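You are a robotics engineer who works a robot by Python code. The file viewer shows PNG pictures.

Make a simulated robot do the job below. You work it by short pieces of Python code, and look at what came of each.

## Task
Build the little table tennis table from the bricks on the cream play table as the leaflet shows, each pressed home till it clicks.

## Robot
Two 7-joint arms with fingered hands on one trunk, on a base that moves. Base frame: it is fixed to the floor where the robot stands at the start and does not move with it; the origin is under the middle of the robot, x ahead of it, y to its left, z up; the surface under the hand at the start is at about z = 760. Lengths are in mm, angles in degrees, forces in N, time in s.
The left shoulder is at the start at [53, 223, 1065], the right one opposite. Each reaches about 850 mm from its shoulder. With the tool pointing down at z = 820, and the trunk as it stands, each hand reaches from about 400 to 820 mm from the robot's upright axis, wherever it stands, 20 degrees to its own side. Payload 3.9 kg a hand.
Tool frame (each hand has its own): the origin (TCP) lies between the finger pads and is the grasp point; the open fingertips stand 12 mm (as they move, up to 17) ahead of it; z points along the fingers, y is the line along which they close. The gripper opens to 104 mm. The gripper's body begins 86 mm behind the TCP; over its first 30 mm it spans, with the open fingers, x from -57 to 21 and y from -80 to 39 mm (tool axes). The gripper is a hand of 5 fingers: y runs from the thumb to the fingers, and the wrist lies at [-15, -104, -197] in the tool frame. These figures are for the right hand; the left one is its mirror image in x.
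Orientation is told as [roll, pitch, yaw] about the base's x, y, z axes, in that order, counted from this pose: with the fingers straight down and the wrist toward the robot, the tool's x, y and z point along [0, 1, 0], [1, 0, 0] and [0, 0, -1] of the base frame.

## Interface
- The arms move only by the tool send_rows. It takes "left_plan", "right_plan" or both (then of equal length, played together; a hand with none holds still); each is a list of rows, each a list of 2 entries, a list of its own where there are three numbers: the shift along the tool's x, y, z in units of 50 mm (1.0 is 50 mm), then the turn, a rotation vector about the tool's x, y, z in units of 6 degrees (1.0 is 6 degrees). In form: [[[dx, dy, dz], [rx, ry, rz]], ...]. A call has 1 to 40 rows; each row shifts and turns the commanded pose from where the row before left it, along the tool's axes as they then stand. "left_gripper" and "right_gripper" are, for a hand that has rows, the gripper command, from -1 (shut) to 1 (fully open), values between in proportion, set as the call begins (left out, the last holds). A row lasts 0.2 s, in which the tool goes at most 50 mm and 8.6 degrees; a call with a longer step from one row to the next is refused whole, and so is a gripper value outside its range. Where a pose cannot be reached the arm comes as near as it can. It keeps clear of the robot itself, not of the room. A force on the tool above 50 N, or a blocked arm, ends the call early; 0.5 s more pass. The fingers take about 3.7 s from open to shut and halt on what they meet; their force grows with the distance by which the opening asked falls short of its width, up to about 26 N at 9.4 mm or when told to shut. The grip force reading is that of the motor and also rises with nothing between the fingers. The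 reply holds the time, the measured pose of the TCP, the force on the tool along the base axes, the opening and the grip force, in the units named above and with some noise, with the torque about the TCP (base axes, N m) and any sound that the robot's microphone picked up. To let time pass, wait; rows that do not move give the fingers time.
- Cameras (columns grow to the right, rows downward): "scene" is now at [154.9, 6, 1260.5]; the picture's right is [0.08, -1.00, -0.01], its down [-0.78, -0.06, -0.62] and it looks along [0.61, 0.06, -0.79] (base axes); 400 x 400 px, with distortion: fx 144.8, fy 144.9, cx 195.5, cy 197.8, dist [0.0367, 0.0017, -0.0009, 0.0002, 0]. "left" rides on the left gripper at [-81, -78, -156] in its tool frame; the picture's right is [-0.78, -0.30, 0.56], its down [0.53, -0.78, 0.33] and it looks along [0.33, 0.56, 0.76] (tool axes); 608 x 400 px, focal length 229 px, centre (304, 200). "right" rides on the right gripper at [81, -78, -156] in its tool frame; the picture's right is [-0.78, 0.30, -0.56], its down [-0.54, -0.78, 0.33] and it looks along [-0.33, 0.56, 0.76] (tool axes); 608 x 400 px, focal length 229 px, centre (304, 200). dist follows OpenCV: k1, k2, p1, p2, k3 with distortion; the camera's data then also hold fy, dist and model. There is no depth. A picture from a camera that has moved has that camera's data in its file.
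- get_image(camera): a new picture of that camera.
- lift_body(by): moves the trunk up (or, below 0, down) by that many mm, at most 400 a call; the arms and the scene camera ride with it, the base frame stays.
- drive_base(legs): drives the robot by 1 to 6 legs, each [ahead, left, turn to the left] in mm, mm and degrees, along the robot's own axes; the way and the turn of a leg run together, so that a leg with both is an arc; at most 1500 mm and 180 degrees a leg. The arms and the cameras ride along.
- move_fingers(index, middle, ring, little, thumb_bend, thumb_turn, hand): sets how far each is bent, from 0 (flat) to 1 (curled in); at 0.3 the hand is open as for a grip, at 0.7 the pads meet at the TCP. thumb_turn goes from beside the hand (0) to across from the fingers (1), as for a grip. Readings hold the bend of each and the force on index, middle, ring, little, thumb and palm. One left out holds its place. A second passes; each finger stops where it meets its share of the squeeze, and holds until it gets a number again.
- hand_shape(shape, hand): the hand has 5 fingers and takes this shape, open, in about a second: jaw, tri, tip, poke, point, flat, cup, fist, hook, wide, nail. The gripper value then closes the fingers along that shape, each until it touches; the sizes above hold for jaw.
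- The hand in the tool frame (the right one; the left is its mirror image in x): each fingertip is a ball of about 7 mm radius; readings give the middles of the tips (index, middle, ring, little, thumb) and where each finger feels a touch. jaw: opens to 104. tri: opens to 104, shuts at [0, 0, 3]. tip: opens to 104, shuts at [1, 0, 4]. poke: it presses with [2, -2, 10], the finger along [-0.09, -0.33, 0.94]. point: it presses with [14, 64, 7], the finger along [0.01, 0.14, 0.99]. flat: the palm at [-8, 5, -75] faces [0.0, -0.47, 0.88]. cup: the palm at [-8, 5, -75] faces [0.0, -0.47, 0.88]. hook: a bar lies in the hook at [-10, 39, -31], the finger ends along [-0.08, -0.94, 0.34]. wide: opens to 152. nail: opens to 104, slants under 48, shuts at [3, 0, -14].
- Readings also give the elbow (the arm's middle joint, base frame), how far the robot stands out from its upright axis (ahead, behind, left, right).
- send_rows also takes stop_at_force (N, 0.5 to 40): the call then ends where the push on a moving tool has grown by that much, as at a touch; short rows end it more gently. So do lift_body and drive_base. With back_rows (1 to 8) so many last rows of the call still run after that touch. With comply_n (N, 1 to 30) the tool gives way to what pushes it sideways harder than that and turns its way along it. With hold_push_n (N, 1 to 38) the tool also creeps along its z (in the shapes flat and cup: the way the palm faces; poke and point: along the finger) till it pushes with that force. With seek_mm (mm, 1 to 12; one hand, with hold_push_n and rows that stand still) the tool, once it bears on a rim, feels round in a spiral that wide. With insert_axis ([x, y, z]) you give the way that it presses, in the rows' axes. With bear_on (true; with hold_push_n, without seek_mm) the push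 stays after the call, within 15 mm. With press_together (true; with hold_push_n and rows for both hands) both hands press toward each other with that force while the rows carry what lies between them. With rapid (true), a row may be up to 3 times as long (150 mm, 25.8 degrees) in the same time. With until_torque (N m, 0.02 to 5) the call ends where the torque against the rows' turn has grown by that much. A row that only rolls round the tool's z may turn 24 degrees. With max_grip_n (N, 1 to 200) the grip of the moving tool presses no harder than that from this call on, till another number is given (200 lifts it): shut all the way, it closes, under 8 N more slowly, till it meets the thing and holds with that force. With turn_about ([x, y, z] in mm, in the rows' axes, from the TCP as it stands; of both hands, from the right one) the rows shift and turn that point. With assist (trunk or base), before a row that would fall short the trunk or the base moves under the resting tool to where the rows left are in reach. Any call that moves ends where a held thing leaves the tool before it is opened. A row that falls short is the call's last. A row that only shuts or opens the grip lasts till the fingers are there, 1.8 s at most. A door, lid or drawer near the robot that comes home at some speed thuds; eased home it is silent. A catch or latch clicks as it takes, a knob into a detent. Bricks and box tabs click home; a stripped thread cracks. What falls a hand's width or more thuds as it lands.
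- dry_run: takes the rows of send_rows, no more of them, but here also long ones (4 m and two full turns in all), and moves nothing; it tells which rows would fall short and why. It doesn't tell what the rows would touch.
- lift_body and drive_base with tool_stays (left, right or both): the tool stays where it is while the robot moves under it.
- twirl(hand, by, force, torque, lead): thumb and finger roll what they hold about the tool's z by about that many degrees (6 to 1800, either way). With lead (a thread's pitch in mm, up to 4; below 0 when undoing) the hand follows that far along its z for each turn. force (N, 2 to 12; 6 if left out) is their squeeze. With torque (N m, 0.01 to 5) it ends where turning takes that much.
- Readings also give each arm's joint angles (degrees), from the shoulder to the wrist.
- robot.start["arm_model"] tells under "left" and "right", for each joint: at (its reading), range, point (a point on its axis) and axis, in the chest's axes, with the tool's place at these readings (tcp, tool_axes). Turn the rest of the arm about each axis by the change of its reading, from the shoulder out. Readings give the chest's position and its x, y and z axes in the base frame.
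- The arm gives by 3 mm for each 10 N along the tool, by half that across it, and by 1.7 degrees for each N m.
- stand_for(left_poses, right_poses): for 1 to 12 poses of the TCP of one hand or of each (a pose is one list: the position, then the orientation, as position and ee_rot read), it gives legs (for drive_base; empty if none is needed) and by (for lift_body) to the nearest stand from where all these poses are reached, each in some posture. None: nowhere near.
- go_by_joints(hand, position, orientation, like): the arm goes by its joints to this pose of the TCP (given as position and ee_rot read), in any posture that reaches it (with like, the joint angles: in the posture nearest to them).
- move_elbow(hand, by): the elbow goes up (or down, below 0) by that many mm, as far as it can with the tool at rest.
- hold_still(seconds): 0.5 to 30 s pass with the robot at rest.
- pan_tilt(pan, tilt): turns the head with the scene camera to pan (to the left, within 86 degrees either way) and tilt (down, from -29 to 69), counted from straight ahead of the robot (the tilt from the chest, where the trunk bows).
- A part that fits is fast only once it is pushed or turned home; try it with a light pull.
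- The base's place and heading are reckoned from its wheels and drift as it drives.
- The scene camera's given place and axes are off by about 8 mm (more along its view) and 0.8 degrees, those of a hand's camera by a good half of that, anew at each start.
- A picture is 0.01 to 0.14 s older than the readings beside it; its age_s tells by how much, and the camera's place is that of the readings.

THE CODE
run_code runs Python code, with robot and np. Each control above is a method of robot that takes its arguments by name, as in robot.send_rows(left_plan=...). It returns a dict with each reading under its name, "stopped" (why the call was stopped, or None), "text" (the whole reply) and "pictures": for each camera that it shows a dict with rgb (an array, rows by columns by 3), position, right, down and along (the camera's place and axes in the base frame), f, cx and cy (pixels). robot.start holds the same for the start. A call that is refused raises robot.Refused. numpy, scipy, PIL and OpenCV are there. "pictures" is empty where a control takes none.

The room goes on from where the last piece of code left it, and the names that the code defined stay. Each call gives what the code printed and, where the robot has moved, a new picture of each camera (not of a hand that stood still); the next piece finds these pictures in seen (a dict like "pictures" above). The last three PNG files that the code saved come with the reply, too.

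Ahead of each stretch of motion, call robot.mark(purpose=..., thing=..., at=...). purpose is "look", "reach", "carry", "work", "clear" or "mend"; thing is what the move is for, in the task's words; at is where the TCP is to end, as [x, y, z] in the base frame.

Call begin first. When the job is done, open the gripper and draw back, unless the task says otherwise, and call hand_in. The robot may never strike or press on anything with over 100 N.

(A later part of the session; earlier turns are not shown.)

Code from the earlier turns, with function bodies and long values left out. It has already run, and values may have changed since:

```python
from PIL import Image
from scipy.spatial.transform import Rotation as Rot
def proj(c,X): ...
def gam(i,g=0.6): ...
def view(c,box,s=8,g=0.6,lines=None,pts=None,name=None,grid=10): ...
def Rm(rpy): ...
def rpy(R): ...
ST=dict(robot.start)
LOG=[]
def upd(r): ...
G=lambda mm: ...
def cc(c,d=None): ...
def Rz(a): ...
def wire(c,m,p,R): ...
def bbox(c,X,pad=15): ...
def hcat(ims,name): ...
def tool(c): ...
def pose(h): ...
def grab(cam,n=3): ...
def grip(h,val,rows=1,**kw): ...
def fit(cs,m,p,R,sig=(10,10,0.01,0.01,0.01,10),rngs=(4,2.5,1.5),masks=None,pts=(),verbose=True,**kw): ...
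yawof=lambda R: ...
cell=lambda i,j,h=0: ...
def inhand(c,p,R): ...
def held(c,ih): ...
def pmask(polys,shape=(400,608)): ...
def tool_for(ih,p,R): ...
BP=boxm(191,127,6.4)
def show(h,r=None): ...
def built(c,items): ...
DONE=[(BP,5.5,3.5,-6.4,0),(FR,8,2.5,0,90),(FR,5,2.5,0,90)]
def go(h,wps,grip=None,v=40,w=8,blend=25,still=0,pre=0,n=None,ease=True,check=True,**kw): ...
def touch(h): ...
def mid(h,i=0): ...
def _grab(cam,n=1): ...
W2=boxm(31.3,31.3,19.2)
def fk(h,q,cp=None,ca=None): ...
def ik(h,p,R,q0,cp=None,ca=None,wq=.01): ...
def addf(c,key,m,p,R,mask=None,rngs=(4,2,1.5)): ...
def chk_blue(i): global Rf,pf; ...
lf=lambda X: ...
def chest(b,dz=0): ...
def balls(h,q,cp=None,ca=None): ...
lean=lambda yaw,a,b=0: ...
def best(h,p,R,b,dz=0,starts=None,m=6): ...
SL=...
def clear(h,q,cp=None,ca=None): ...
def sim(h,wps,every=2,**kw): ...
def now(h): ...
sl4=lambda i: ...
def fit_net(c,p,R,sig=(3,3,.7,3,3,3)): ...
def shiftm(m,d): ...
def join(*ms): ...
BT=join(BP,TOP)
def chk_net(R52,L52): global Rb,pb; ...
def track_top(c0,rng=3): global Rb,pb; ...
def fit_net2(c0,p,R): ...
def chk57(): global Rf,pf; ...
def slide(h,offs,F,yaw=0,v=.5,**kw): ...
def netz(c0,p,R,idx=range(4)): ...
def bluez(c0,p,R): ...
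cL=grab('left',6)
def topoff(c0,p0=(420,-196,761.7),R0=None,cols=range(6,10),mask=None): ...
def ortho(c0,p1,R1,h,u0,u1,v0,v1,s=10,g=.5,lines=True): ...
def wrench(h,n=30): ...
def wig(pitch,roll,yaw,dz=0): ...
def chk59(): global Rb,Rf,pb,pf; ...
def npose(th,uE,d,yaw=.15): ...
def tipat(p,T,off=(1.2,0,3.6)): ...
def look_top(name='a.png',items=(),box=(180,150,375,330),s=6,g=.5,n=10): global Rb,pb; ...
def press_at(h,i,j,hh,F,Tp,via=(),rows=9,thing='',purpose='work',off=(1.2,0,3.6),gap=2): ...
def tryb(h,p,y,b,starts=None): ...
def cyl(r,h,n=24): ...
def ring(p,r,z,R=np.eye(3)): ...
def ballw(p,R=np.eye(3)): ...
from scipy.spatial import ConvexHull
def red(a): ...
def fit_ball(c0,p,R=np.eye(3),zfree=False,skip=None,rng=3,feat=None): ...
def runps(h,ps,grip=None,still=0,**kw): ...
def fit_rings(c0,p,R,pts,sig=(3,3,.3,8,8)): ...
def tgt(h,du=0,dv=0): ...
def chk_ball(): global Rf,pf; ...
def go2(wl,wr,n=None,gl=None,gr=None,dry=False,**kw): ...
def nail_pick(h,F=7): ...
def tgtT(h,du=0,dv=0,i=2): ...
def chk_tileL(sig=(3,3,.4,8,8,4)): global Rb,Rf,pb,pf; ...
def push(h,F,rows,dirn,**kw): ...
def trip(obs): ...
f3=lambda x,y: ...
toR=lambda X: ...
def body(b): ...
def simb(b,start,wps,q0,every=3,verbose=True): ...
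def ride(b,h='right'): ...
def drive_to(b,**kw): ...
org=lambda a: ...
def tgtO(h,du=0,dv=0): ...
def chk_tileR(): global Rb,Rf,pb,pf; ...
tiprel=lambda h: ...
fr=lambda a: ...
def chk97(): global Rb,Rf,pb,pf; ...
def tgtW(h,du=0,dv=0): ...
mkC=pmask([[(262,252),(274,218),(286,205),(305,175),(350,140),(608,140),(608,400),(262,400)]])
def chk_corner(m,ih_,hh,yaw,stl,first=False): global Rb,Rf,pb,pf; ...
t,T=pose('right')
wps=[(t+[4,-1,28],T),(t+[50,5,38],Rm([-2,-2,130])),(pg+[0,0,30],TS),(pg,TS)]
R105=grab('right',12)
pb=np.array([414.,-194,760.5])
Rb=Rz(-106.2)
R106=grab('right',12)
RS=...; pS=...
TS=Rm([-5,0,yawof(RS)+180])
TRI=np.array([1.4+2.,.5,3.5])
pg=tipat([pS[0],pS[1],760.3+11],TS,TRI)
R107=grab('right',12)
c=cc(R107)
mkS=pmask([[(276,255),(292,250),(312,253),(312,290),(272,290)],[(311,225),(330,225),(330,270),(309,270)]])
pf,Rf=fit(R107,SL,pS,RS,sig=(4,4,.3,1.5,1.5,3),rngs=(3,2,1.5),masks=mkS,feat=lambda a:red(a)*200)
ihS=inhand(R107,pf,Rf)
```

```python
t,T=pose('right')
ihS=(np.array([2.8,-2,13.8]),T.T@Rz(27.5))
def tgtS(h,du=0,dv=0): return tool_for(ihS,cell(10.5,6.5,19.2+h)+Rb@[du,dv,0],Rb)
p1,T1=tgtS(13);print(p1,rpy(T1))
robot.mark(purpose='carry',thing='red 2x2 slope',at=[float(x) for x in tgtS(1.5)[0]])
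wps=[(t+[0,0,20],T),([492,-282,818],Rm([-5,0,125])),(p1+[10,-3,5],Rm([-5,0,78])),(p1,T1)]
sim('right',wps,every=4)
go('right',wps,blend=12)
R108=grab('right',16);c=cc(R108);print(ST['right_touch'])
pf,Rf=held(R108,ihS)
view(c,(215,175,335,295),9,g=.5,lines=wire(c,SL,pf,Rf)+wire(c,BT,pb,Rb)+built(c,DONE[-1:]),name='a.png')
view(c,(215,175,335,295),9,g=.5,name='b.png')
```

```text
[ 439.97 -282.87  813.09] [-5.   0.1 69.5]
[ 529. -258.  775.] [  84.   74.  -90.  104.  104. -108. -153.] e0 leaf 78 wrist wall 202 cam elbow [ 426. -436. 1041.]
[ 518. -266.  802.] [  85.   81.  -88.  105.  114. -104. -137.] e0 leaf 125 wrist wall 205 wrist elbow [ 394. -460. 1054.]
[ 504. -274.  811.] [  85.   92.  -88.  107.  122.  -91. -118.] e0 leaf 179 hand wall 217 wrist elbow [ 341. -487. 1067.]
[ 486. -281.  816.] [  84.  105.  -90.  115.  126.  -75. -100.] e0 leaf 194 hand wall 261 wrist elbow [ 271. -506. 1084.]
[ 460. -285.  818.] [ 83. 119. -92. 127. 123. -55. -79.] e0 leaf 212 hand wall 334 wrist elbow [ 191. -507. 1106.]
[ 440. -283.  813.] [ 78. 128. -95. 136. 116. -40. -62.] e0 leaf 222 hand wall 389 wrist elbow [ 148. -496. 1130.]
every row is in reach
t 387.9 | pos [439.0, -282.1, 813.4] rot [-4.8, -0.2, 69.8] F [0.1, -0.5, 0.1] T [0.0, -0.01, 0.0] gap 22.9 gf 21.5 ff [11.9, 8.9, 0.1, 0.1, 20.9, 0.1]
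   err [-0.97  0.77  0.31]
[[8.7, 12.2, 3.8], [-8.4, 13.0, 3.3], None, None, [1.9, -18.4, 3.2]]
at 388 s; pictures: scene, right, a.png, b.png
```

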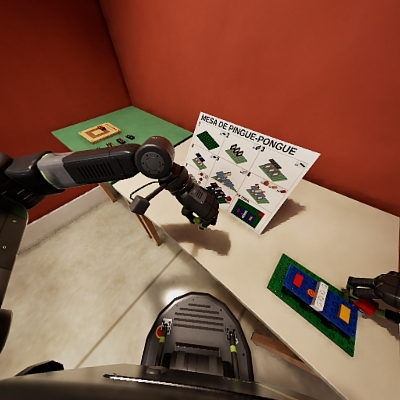

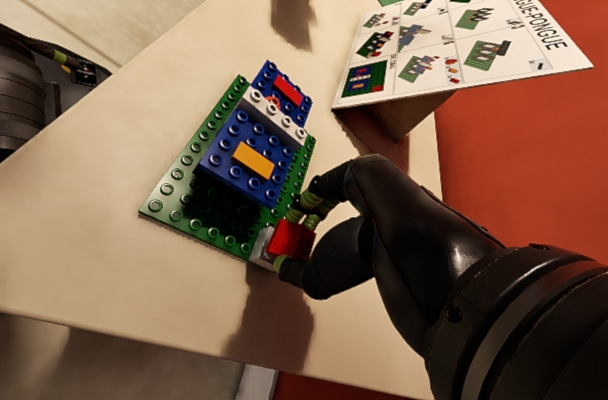

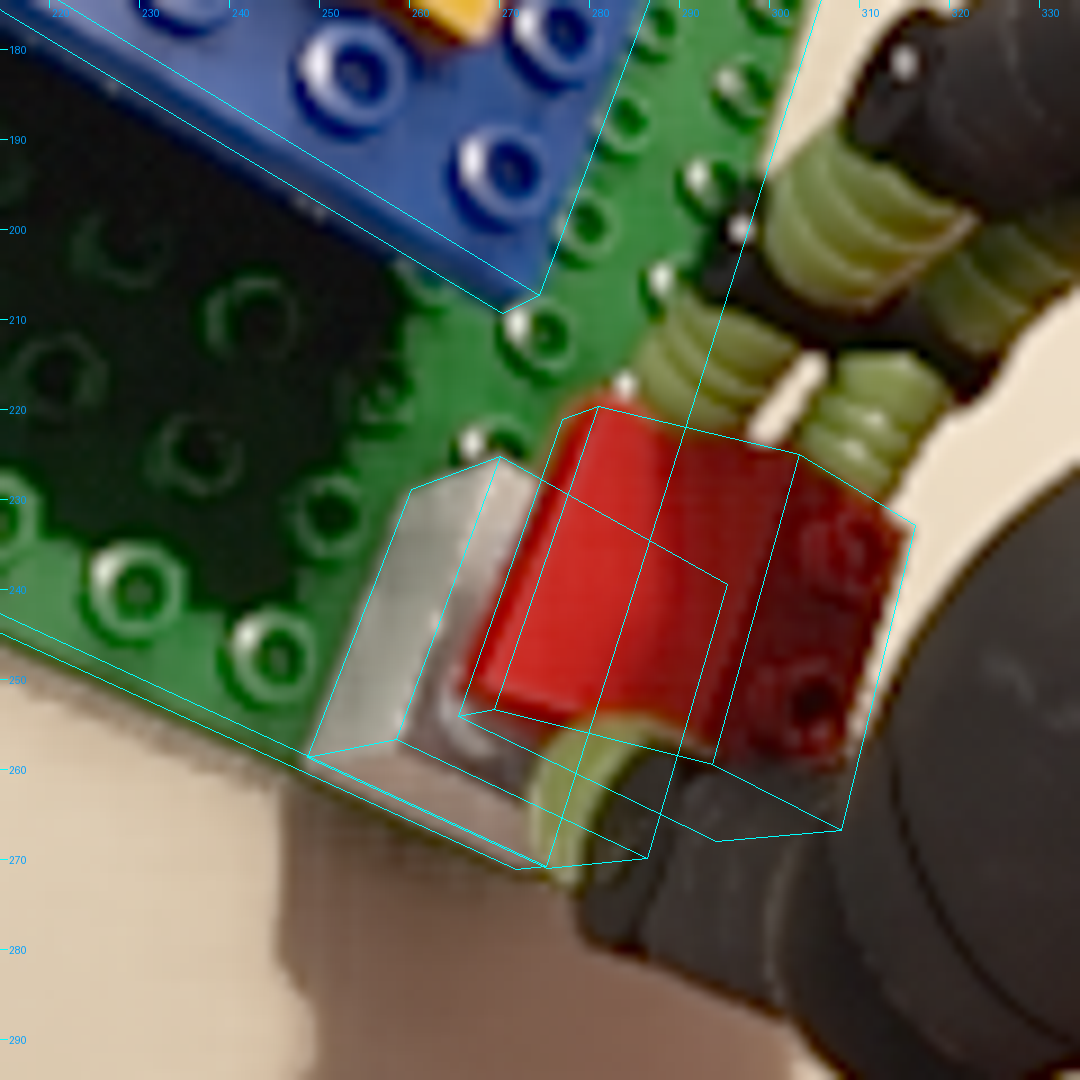

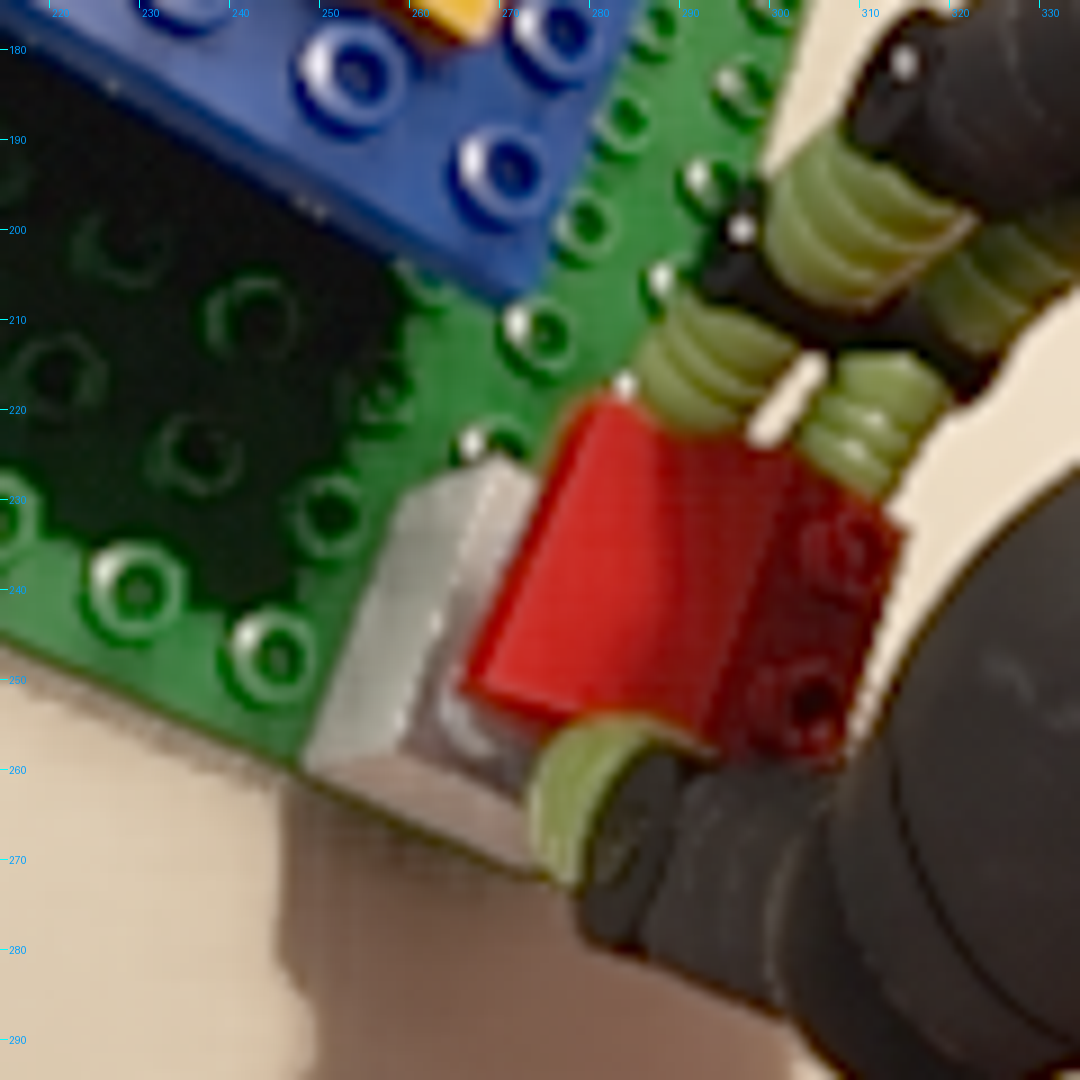

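```python
mkS=pmask([[(272,258),(280,252),(290,252),(296,256),(312,256),(312,290),(270,290)]])
def chk_slope(c0=None,pw=None):
    global pf,Rf,pWb,RWb
    c0=c0 or grab('right',16);c=cc(c0)
    mW=pmask([[(263.5,251),(275,219),(330,200),(330,290),(271,290),(272,257)]])
    p,R=fit(c0,BP,pb,Rb,sig=(8,8,.5,.01,.01,3),rngs=(3,2,1.5),masks=np.maximum(mkC,pmask([[(215,90),(270,50),(330,90),(320,140),(280,210),(190,170)]])),verbose=False)
    pWb,RWb=fit(c0,W2,pWb,Rz(yawof(R)),sig=(4,4,.2,.01,.01,.2),rngs=(3,2,1.5),masks=mW,sil=False)
    pf,Rf=fit(c0,SL,*held(c0,ihS),sig=(3,3,.3,2,2,5),rngs=(3,2,1.5),masks=mkS,sil=False)
    print('rel',RWb.T@(pf-pWb)-[0,0,19.2],Rot.from_matrix(RWb.T@Rf).as_euler('xyz',degrees=True),inhand(c0,pf,Rf)[0])
    view(c,(240,205,325,280),12,g=.5,lines=wire(c,SL,pf,Rf)+wire(c,W2,pWb,RWb),name='a.png');return c0
pWb=cell(10.5,6.5,1)+Rb@[1.3,-.5,0]
ihS=(ihS[0],tool(R107)[1].T@Rz(24))
R108=chk_slope(R108)
```

```text
fit [ 437.1  -285.18  767.91] [  -0.     -0.   -105.92] sd [0.18 0.1  0.2  0.01 0.01 0.18] n 76 med 0.15 bias 0.49
fit [ 436.41 -282.27  799.4 ] [   1.01    1.85 -108.97] sd [0.24 0.23 0.28 0.94 0.61 0.49] n 115 med 0.08 bias -0.58
rel [-2.61 -1.45 12.3 ] [ 1.01  1.85 -3.05] [ 3.53 -1.1  13.75]
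at 388 s; pictures: a.png
```

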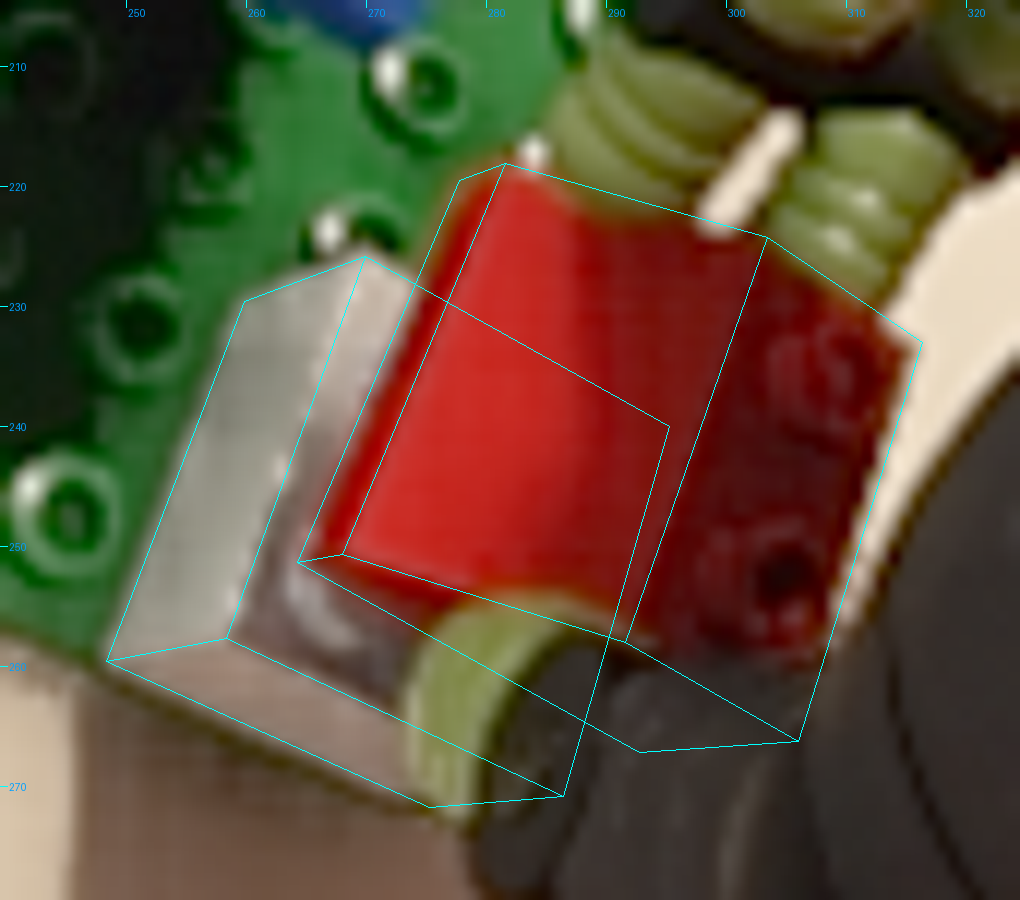

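```python
ihS=inhand(R108,pf+RWb@[0,.3,0],RWb@Rot.from_euler('xyz',[.5,1,-3],degrees=True).as_matrix())
def tgtS(h,du=0,dv=0): return tool_for(ihS,pWb+RWb@[du,dv,19.2+h],RWb)
r=go('right',[tgtS(6.5),tgtS(2.2)],v=4,w=3,blend=.5,ease=False,stop_at_force=2)
R109=chk_slope()
def orthoW(c0,h): return ortho(c0,pWb-RWb@[80,48,0],RWb,h,45,115,15,85,12,.5)
orthoW(R109,22.6).save('b.png')
```

```text
t 389.5 | pos [439.4, -285.0, 803.5] rot [-4.4, 0.7, 72.9] F [0.7, -0.4, 1.1] T [0.04, 0.01, 0.01] gap 22.8 gf 21.7 ff [11.9, 9.4, 0.0, 0.0, 21.3, 0.1]
   >> stopped in row 3 (right hand): the force on the tool changed by as much as was asked; the commanded pose now lies on the row's line, as far along as the tool got
   err [-0.16 -0.39  0.23]
fit [ 436.45 -286.12  767.91] [  -0.     -0.   -105.84] sd [0.31 0.14 0.2  0.01 0.01 0.18] n 48 med 0.08 bias 0.26
fit [ 436.91 -285.87  789.53] [  -0.79   -0.01 -104.35] sd [0.24 0.25 0.29 1.05 0.63 0.53] n 113 med 0.13 bias -0.41
rel [-0.36  0.38  2.41] [-0.79 -0.01  1.49] [ 3.19 -1.4  13.79]
at 389 s; pictures: scene, right, a.png, b.png
```

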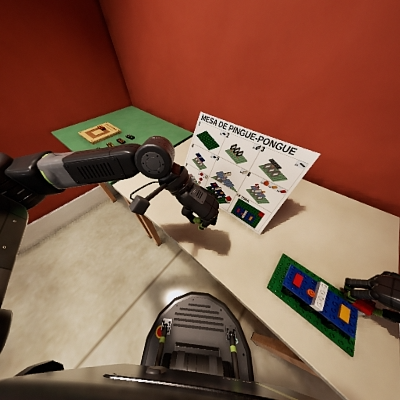

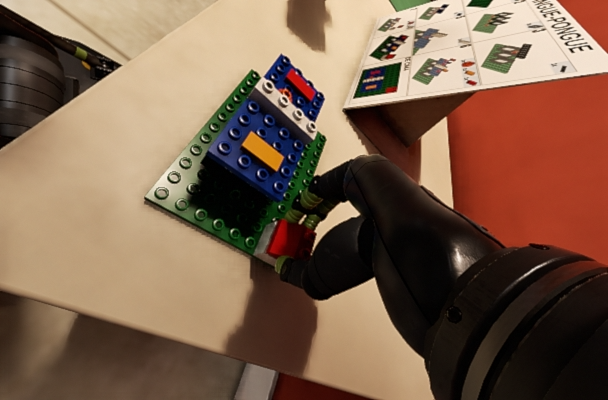

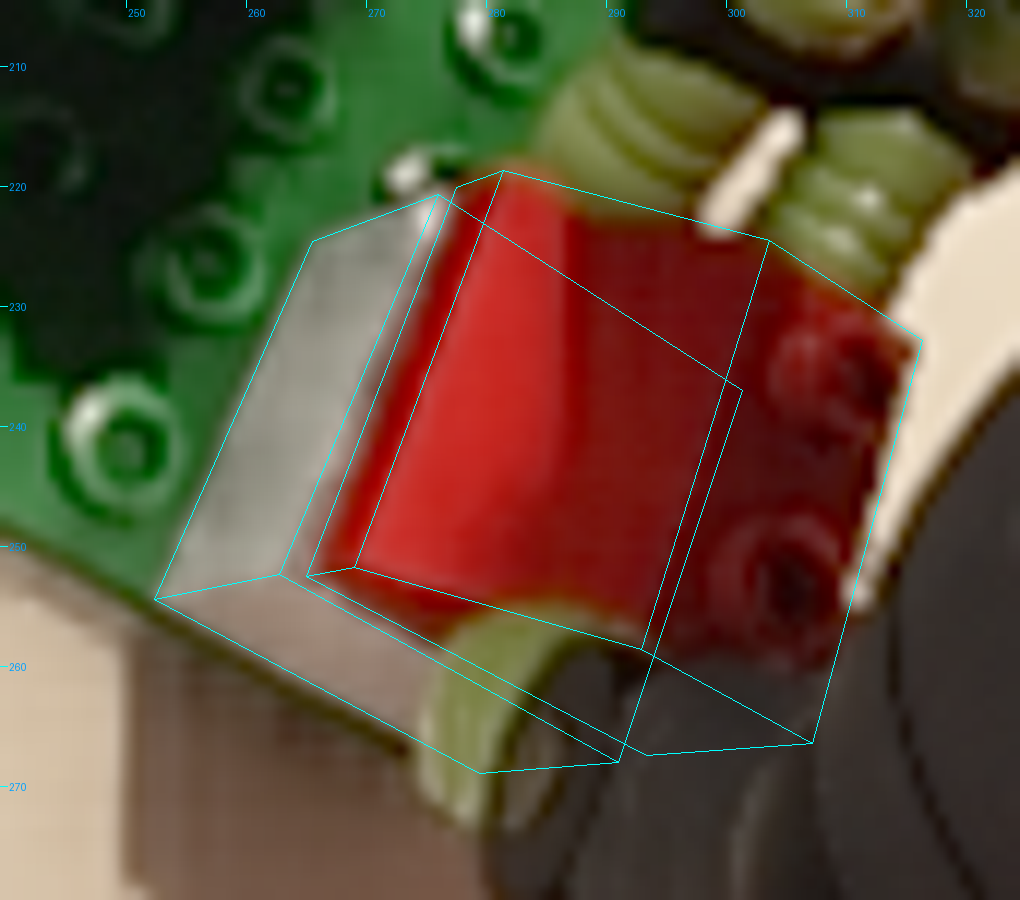

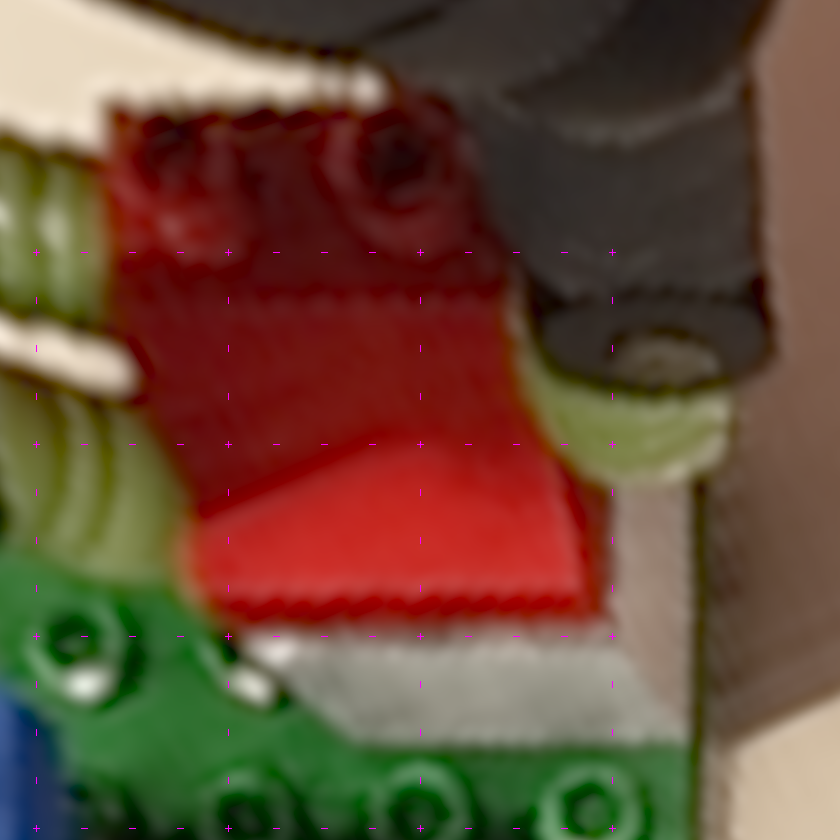

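```python
t,T=pose('right')
robot.mark(purpose='work',thing='red 2x2 slope',at=[float(x) for x in t-[0,0,3.4]])
r=push('right',22,6,(0,-.03,-1))
print(ST['right_touch'],ST['right_fingertips'])
R110=chk_slope()
orthoW(R110,19.2).save('b.png')
```

```text
t 390.8 | pos [439.7, -283.8, 799.0] rot [-4.8, 0.7, 72.7] F [1.6, -1.5, 20.4] T [-0.03, 0.06, -0.06] gap 23.5 gf 21.7 ff [13.5, 10.3, 0.1, 0.0, 24.1, 0.0]
   >> heard: click
[[8.9, 13.6, 3.9], [-8.7, 13.2, 3.3], None, None, [-0.4, -19.5, 3.0]] [[9.3, 16.6, 3.6], [-8.6, 17.6, 2.7], [-24.9, -4.3, -66.2], [-36.7, -5.5, -71.6], [-0.5, -23.2, 2.4]]
fit [ 436.87 -285.76  767.92] [  -0.     -0.   -105.86] sd [0.37 0.2  0.2  0.01 0.01 0.19] n 41 med 0.07 bias 0.09
fit [ 438.78 -284.74  785.16] [   0.38    0.58 -104.84] sd [0.25 0.25 0.29 1.11 0.69 0.59] n 109 med 0.18 bias -0.37
rel [-1.5   1.55 -1.96] [0.38 0.58 1.02] [ 1.76 -1.   13.76]
at 391 s; pictures: scene, right, a.png, b.png
```

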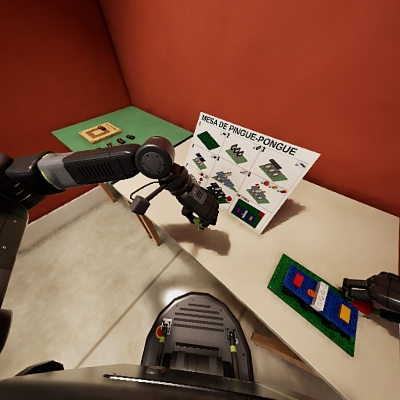

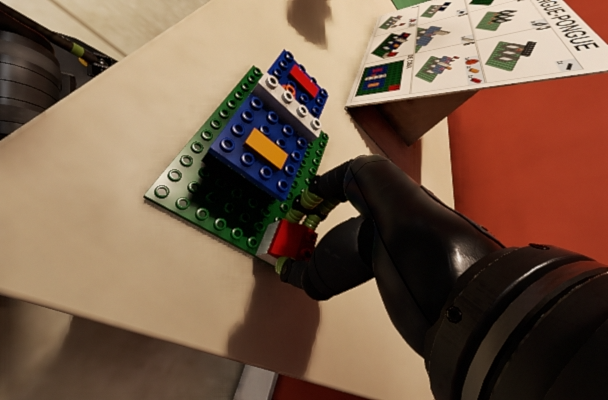

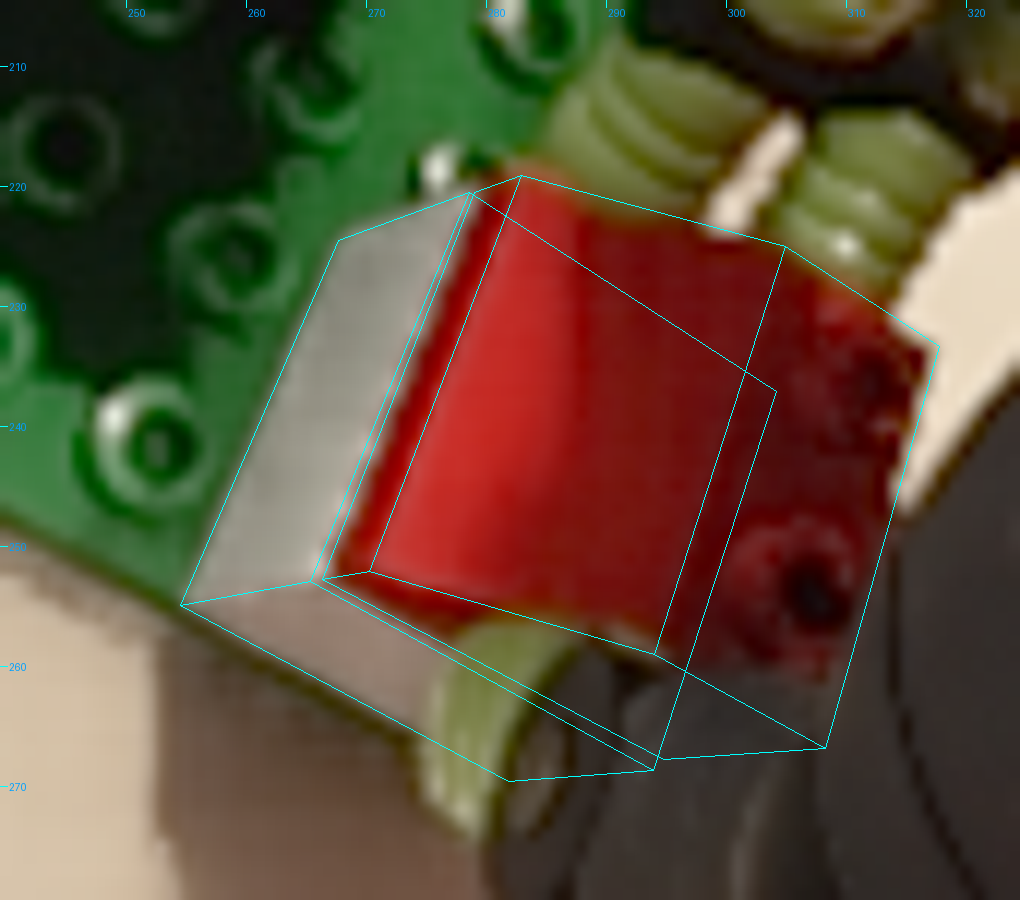

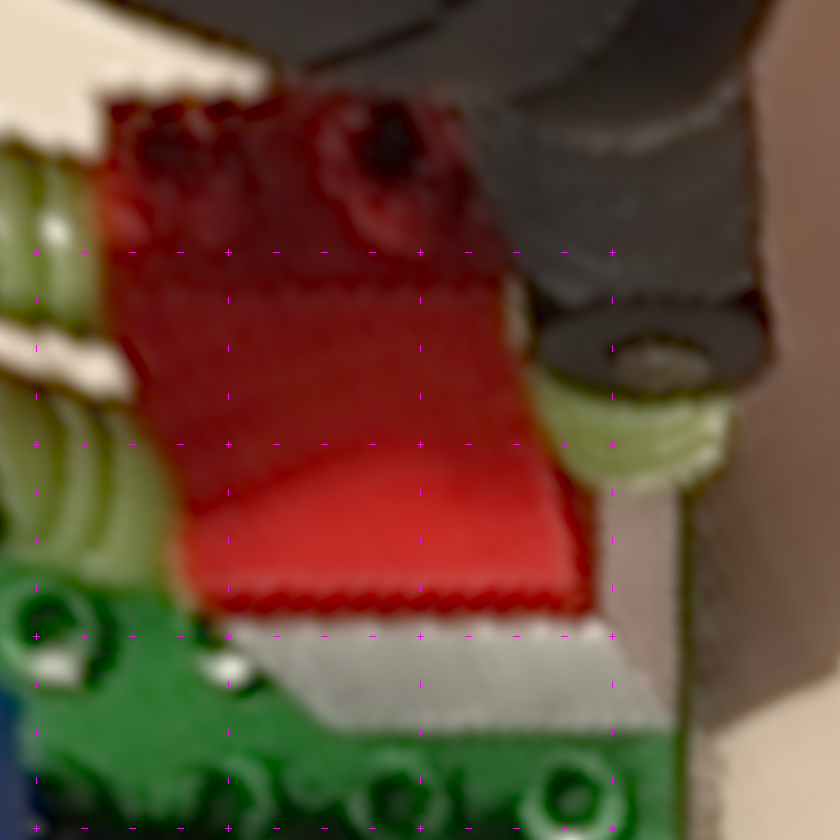

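```python
DONE.append((SL,10.5,6.5,19.2,0))
t,T=pose('right')
robot.mark(purpose='clear',thing='red 2x2 slope',at=[560.,-320.,875.])
go('right',[(t+[0,0,1.6],T)],n=2,ease=False)
r=grip('right',G(50))
t,T=pose('right')
go('right',[(t+[3,-1,32],T),([560,-320,875],Rm(95))],blend=18,grip=1)
R111=grab('right',20);L111=grab('left',20);S111=grab('scene',12)
c=cc(R111);pb,Rb=fit(R111,BT,[414,-197,761.5],Rz(-106),sig=(8,8,.5,.01,.01,3),rngs=(5,3,1.5))
bx=bbox(c,wire(c,BT,pb,Rb),22)
view(c,bx,5,g=.45,name='a.png')
view(c,bx,5,g=.45,lines=built(c,DONE),name='b.png')
c=cc(L111);view(c,bbox(c,wire(c,BT,pb,Rb),22),7,g=.45,name='c.png')
```

```text
t 391.5 | pos [438.3, -283.8, 799.4] rot [-4.4, 0.7, 72.8] F [0.4, 0.0, -1.5] T [0.02, -0.02, -0.01] gap 23.2 gf 22.8 ff [11.9, 9.1, 0.0, 0.1, 20.9, 0.1]
   err [-1.4  0.  -1.2]
t 393.2 | pos [438.4, -283.6, 799.7] rot [-4.5, 0.7, 72.8] F [0.1, 0.5, -1.2] T [0.0, -0.02, 0.01] gap 49.5 gf 0.0 ff [0.0, 0.0, 0.0, 0.1, 0.1, 0.1]
   tips [[9.0, 31.9, 4.2], [-8.7, 32.5, 4.1], [0.5, -33.8, 3.3]]
t 395.0 | pos [561.4, -320.9, 874.8] rot [0.4, -0.5, 95.1] F [0.3, 0.2, 0.4] T [-0.04, -0.01, 0.01] gap 95.2 gf 0.1 ff [0.0, 0.0, 0.0, 0.1, 0.0, 0.0]
   err [ 1.22 -0.89  0.64]
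fit [ 413.36 -197.35  761.09] [   0.      0.   -106.13] sd [0.13 0.22 0.3  0.01 0.01 0.06] n 467 med 0.21 bias -0.44
at 415 s; pictures: scene, right, a.png, b.png, c.png
```

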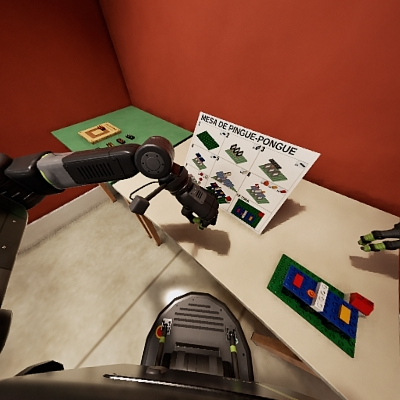

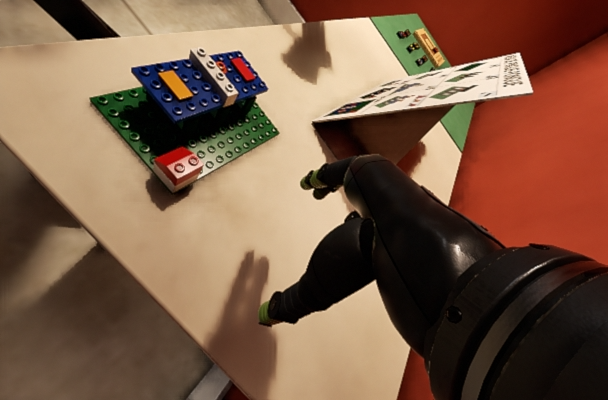

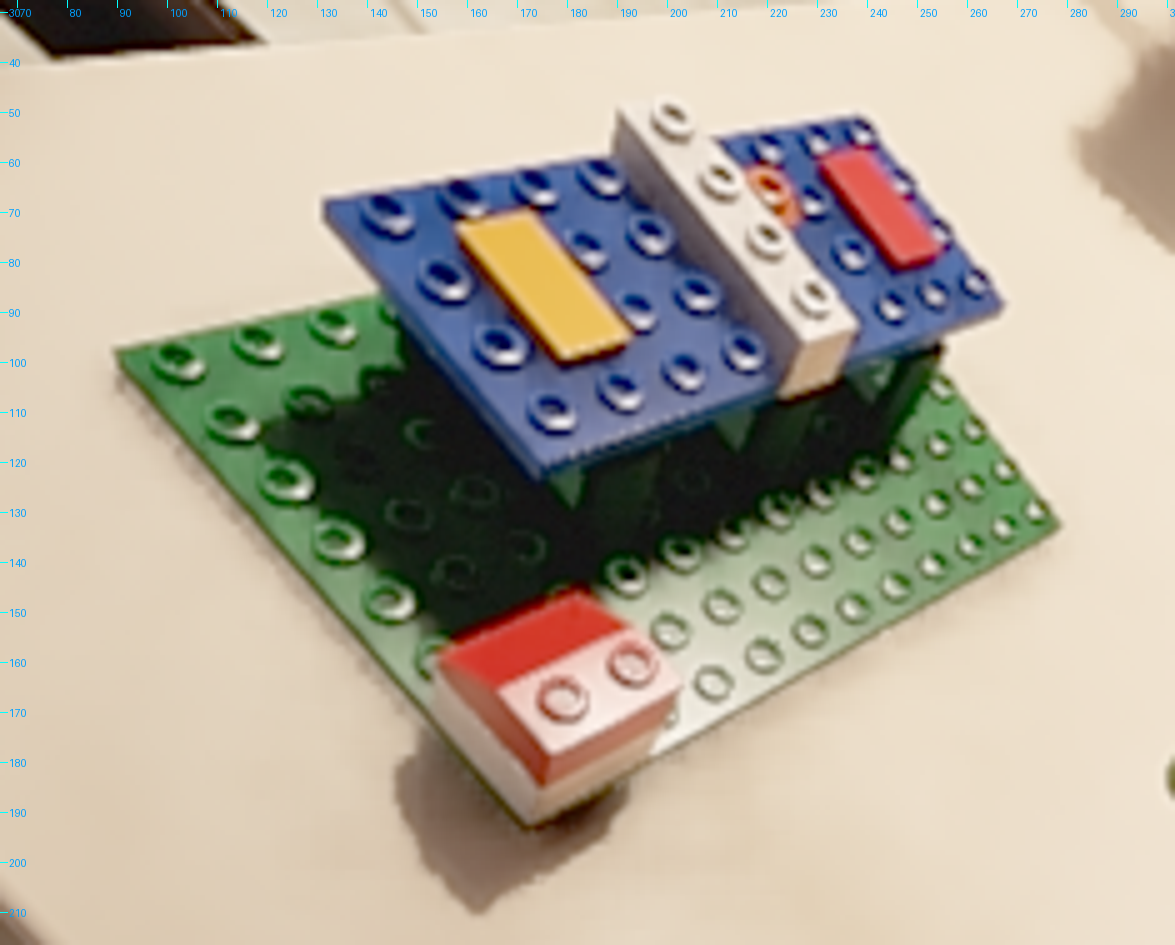

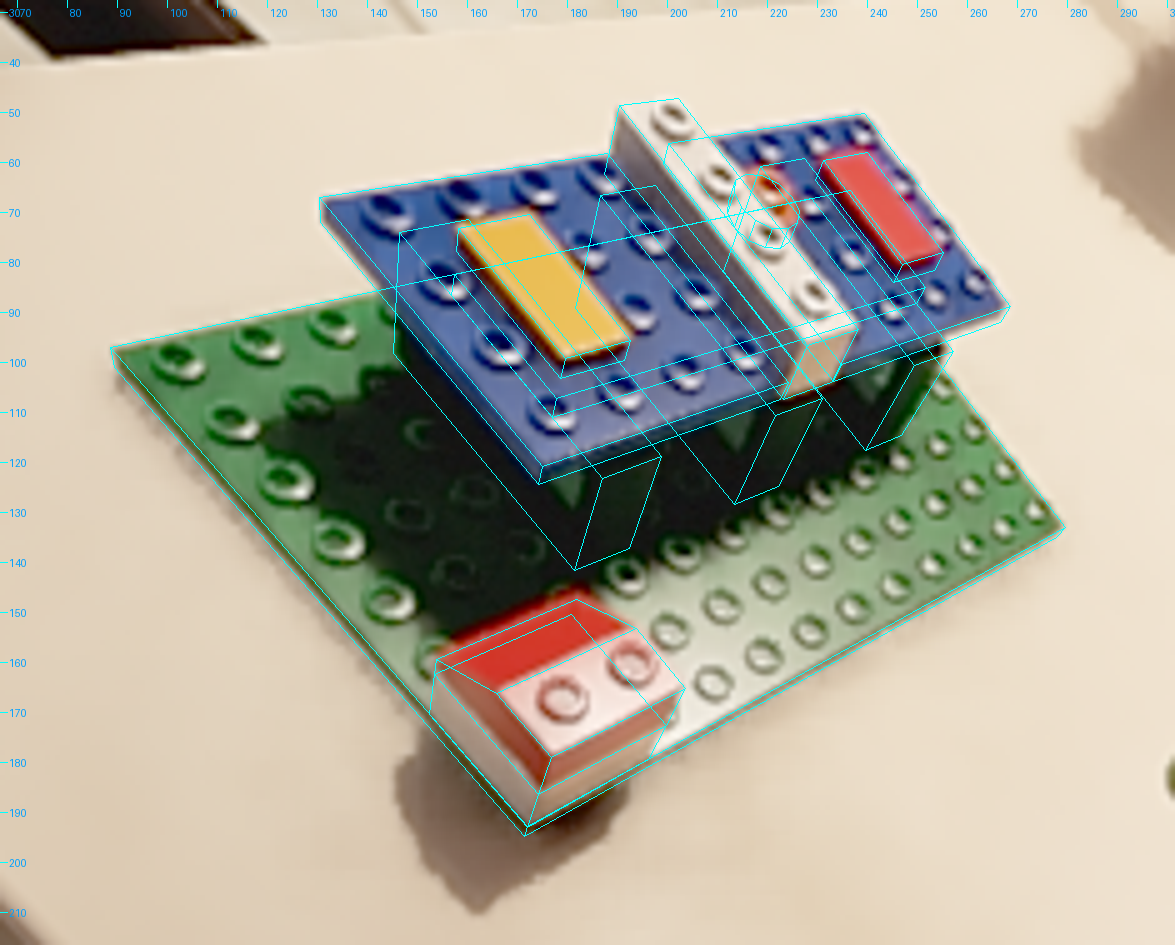

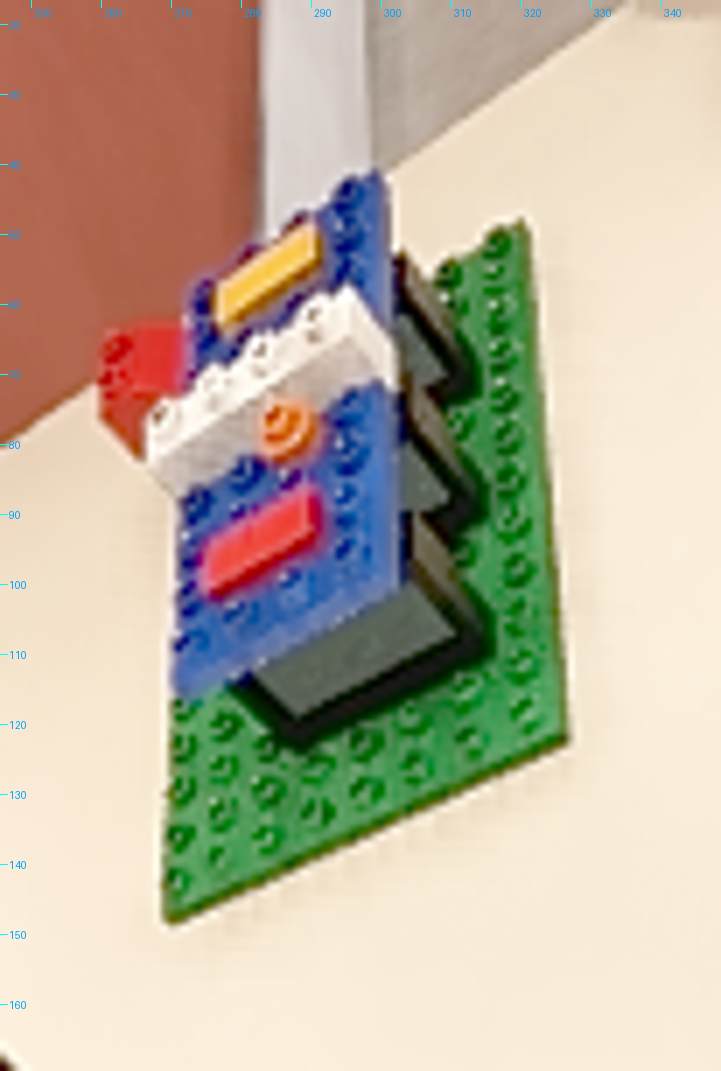

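```python
TOP=(BT[0][8:],[[i-8 for i in f] for f in BT[1][6:]])
def hullmask(c0,items,grow=3):
    c=cc(c0);polys=[]
    for m,i,j,h,y in items:
        V=m[0].copy();V[:,2]*=1+3.4/V[:,2].max();U=proj(c,V@(Rb@Rz(y)).T+cell(i,j,h));U=U[ConvexHull(U).vertices];d=U-U.mean(0);U=U+d/np.linalg.norm(d,axis=1)[:,None]*grow;polys.append([tuple(u) for u in U])
    return pmask(polys)
for c0 in (L111,R111):
    p,R=fit(c0,BP,[pb[0],pb[1],760.7],Rb,sig=(8,8,.3,.01,.01,3),rngs=(4,2,1.5),masks=hullmask(c0,DONE[-8:]))
    q,Q=fit(c0,TOP,p,R,sig=(.01,.01,5,.01,.01,.01),rngs=(2.5,1.5),masks=hullmask(c0,[DONE[-6],DONE[-1]]));print('top offset',q[2]-p[2])
import cv2
src=np.float32([(494,314),(518,206),(590,229),(573,339)])/2
W,H=720,480;M_=cv2.getPerspectiveTransform(src,np.float32([(0,0),(W,0),(W,H),(0,H)]))
a=Image.fromarray(gam(cv2.warpPerspective(np.float32(cL['rgb']),M_,(W,H),flags=cv2.INTER_CUBIC).clip(0,255),.6))
b=ortho(R111,pb,Rb,60,-96,96,-64,64,3.75,.5,lines=False)
hcat([a,b],'a.png')
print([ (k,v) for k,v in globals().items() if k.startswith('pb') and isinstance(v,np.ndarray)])
c0=robot.start['pictures']['scene'];Image.fromarray(gam(c0['rgb'],.7)).resize((900,900)).save('b.png')
```

```text
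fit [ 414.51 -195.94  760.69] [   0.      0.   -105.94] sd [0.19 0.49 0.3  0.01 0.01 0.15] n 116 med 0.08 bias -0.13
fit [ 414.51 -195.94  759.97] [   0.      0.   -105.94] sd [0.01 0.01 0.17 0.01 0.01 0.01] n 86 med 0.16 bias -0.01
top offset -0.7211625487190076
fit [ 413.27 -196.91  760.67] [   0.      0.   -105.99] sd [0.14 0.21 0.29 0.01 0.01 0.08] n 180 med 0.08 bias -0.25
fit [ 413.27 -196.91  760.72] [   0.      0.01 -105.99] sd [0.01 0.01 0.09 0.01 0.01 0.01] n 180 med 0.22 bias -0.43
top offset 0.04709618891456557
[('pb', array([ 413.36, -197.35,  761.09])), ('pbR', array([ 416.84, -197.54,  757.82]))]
at 415 s; pictures: a.png, b.png
```

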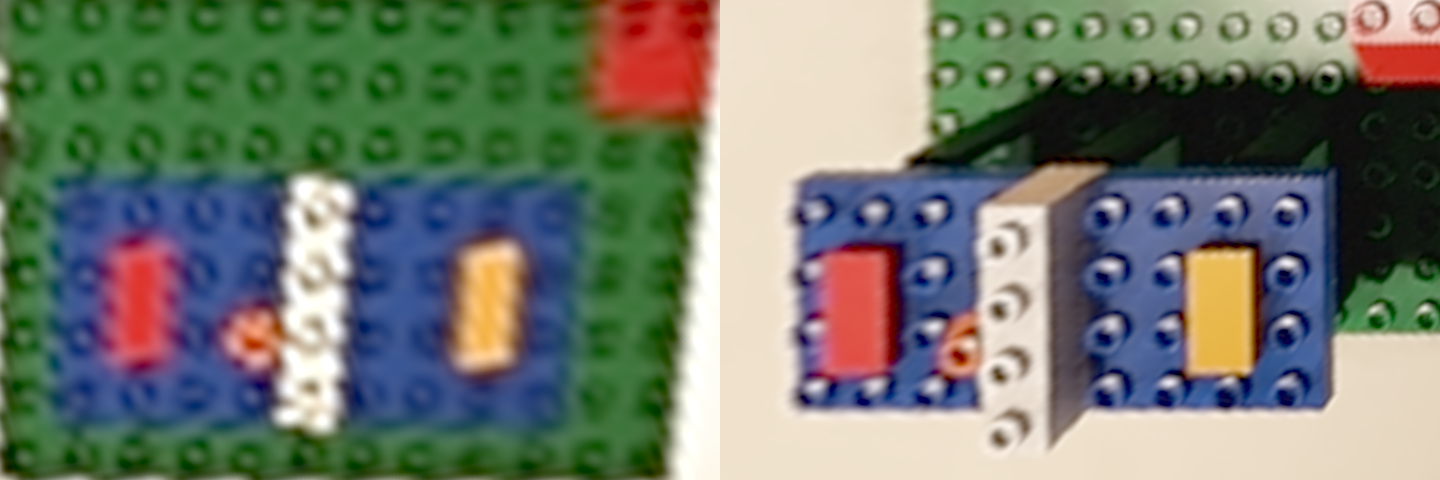

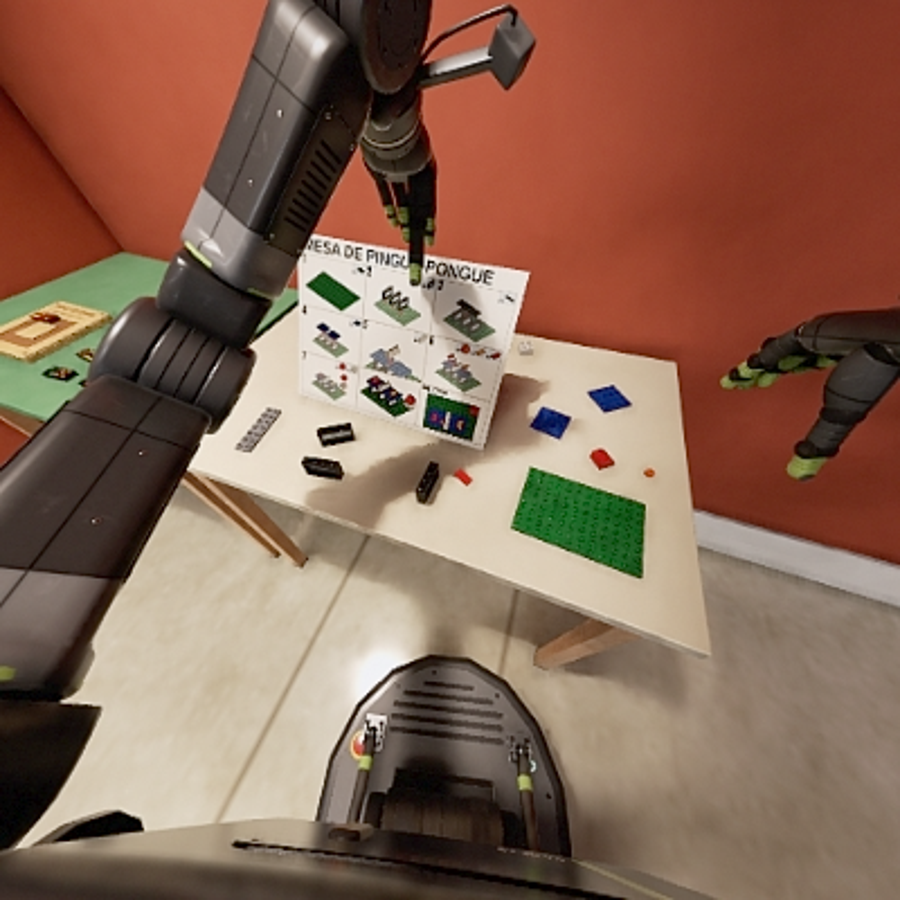

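```python
robot.mark(purpose='clear',thing='table tennis table',at=[float(x) for x in pose('left')[0]])
r=upd(robot.hand_shape(shape='jaw',hand='left'));show('left',r);show('right',r)
early=sorted([(v['st']['time_s'],k) for k,v in list(globals().items()) if isinstance(v,dict) and 'rgb' in v and 'st' in v and v.get('h')=='right'])[:2];print(early)
for t_,k in early:
    try: fit(globals()[k],BP,[418,-195,761.5],Rz(-106),sig=(20,20,.3,.01,.01,5),rngs=(12,8,4,2))
    except Exception as e: print(e)
print([(l['time_s'],[x for x in l['text'].split('\n') if 'heard' in x]) for l in LOG if 'heard' in l['text'] and l['time_s']>220])
```

```text
t 416.6 | pos [418.7, 144.1, 887.4] rot [-0.1, 0.4, -86.5] F [0.1, 0.1, 0.2] T [0.01, -0.01, 0.02] gap 94.1 gf 0.2 ff [0.1, 0.1, 0.1, 0.0, 0.0, 0.1]
t 416.6 | pos [561.7, -320.7, 874.4] rot [0.4, -0.4, 95.0] F [0.5, -0.2, -0.4] T [0.02, 0.04, 0.0] gap 95.2 gf 0.1 ff [0.0, 0.0, 0.1, 0.1, 0.0, 0.0]
[(15.2, 'R6'), (34.8, 'R10')]
fit [ 415.22 -190.02  761.44] [   0.     -0.   -108.37] sd [0.09 0.08 0.29 0.01 0.01 0.05] n 245 med 0.13 bias -0.25
fit [ 418.86 -185.08  761.38] [  -0.     -0.   -108.92] sd [0.08 0.07 0.29 0.01 0.01 0.05] n 301 med 0.09 bias -0.31
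[(226.3, ['heard: click, pop, pop']), (228.6, ['heard: pop, pop']), (246.6, ['heard: click']), (259.8, ['heard: click']), (295.7, ['heard: click']), (317.3, ['heard: click']), (354.4, ['heard: click']), (372.9, ['heard: click']), (390.8, ['heard: click'])]
at 417 s; pictures: scene, left
```

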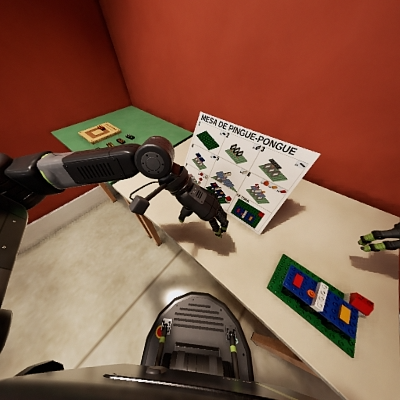

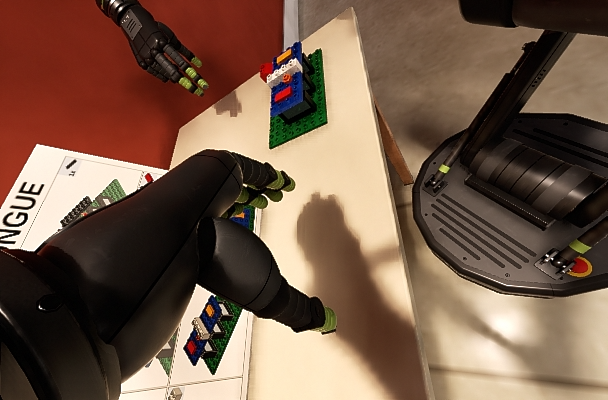

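Request:
hand_in()

```text
Handed in.
```

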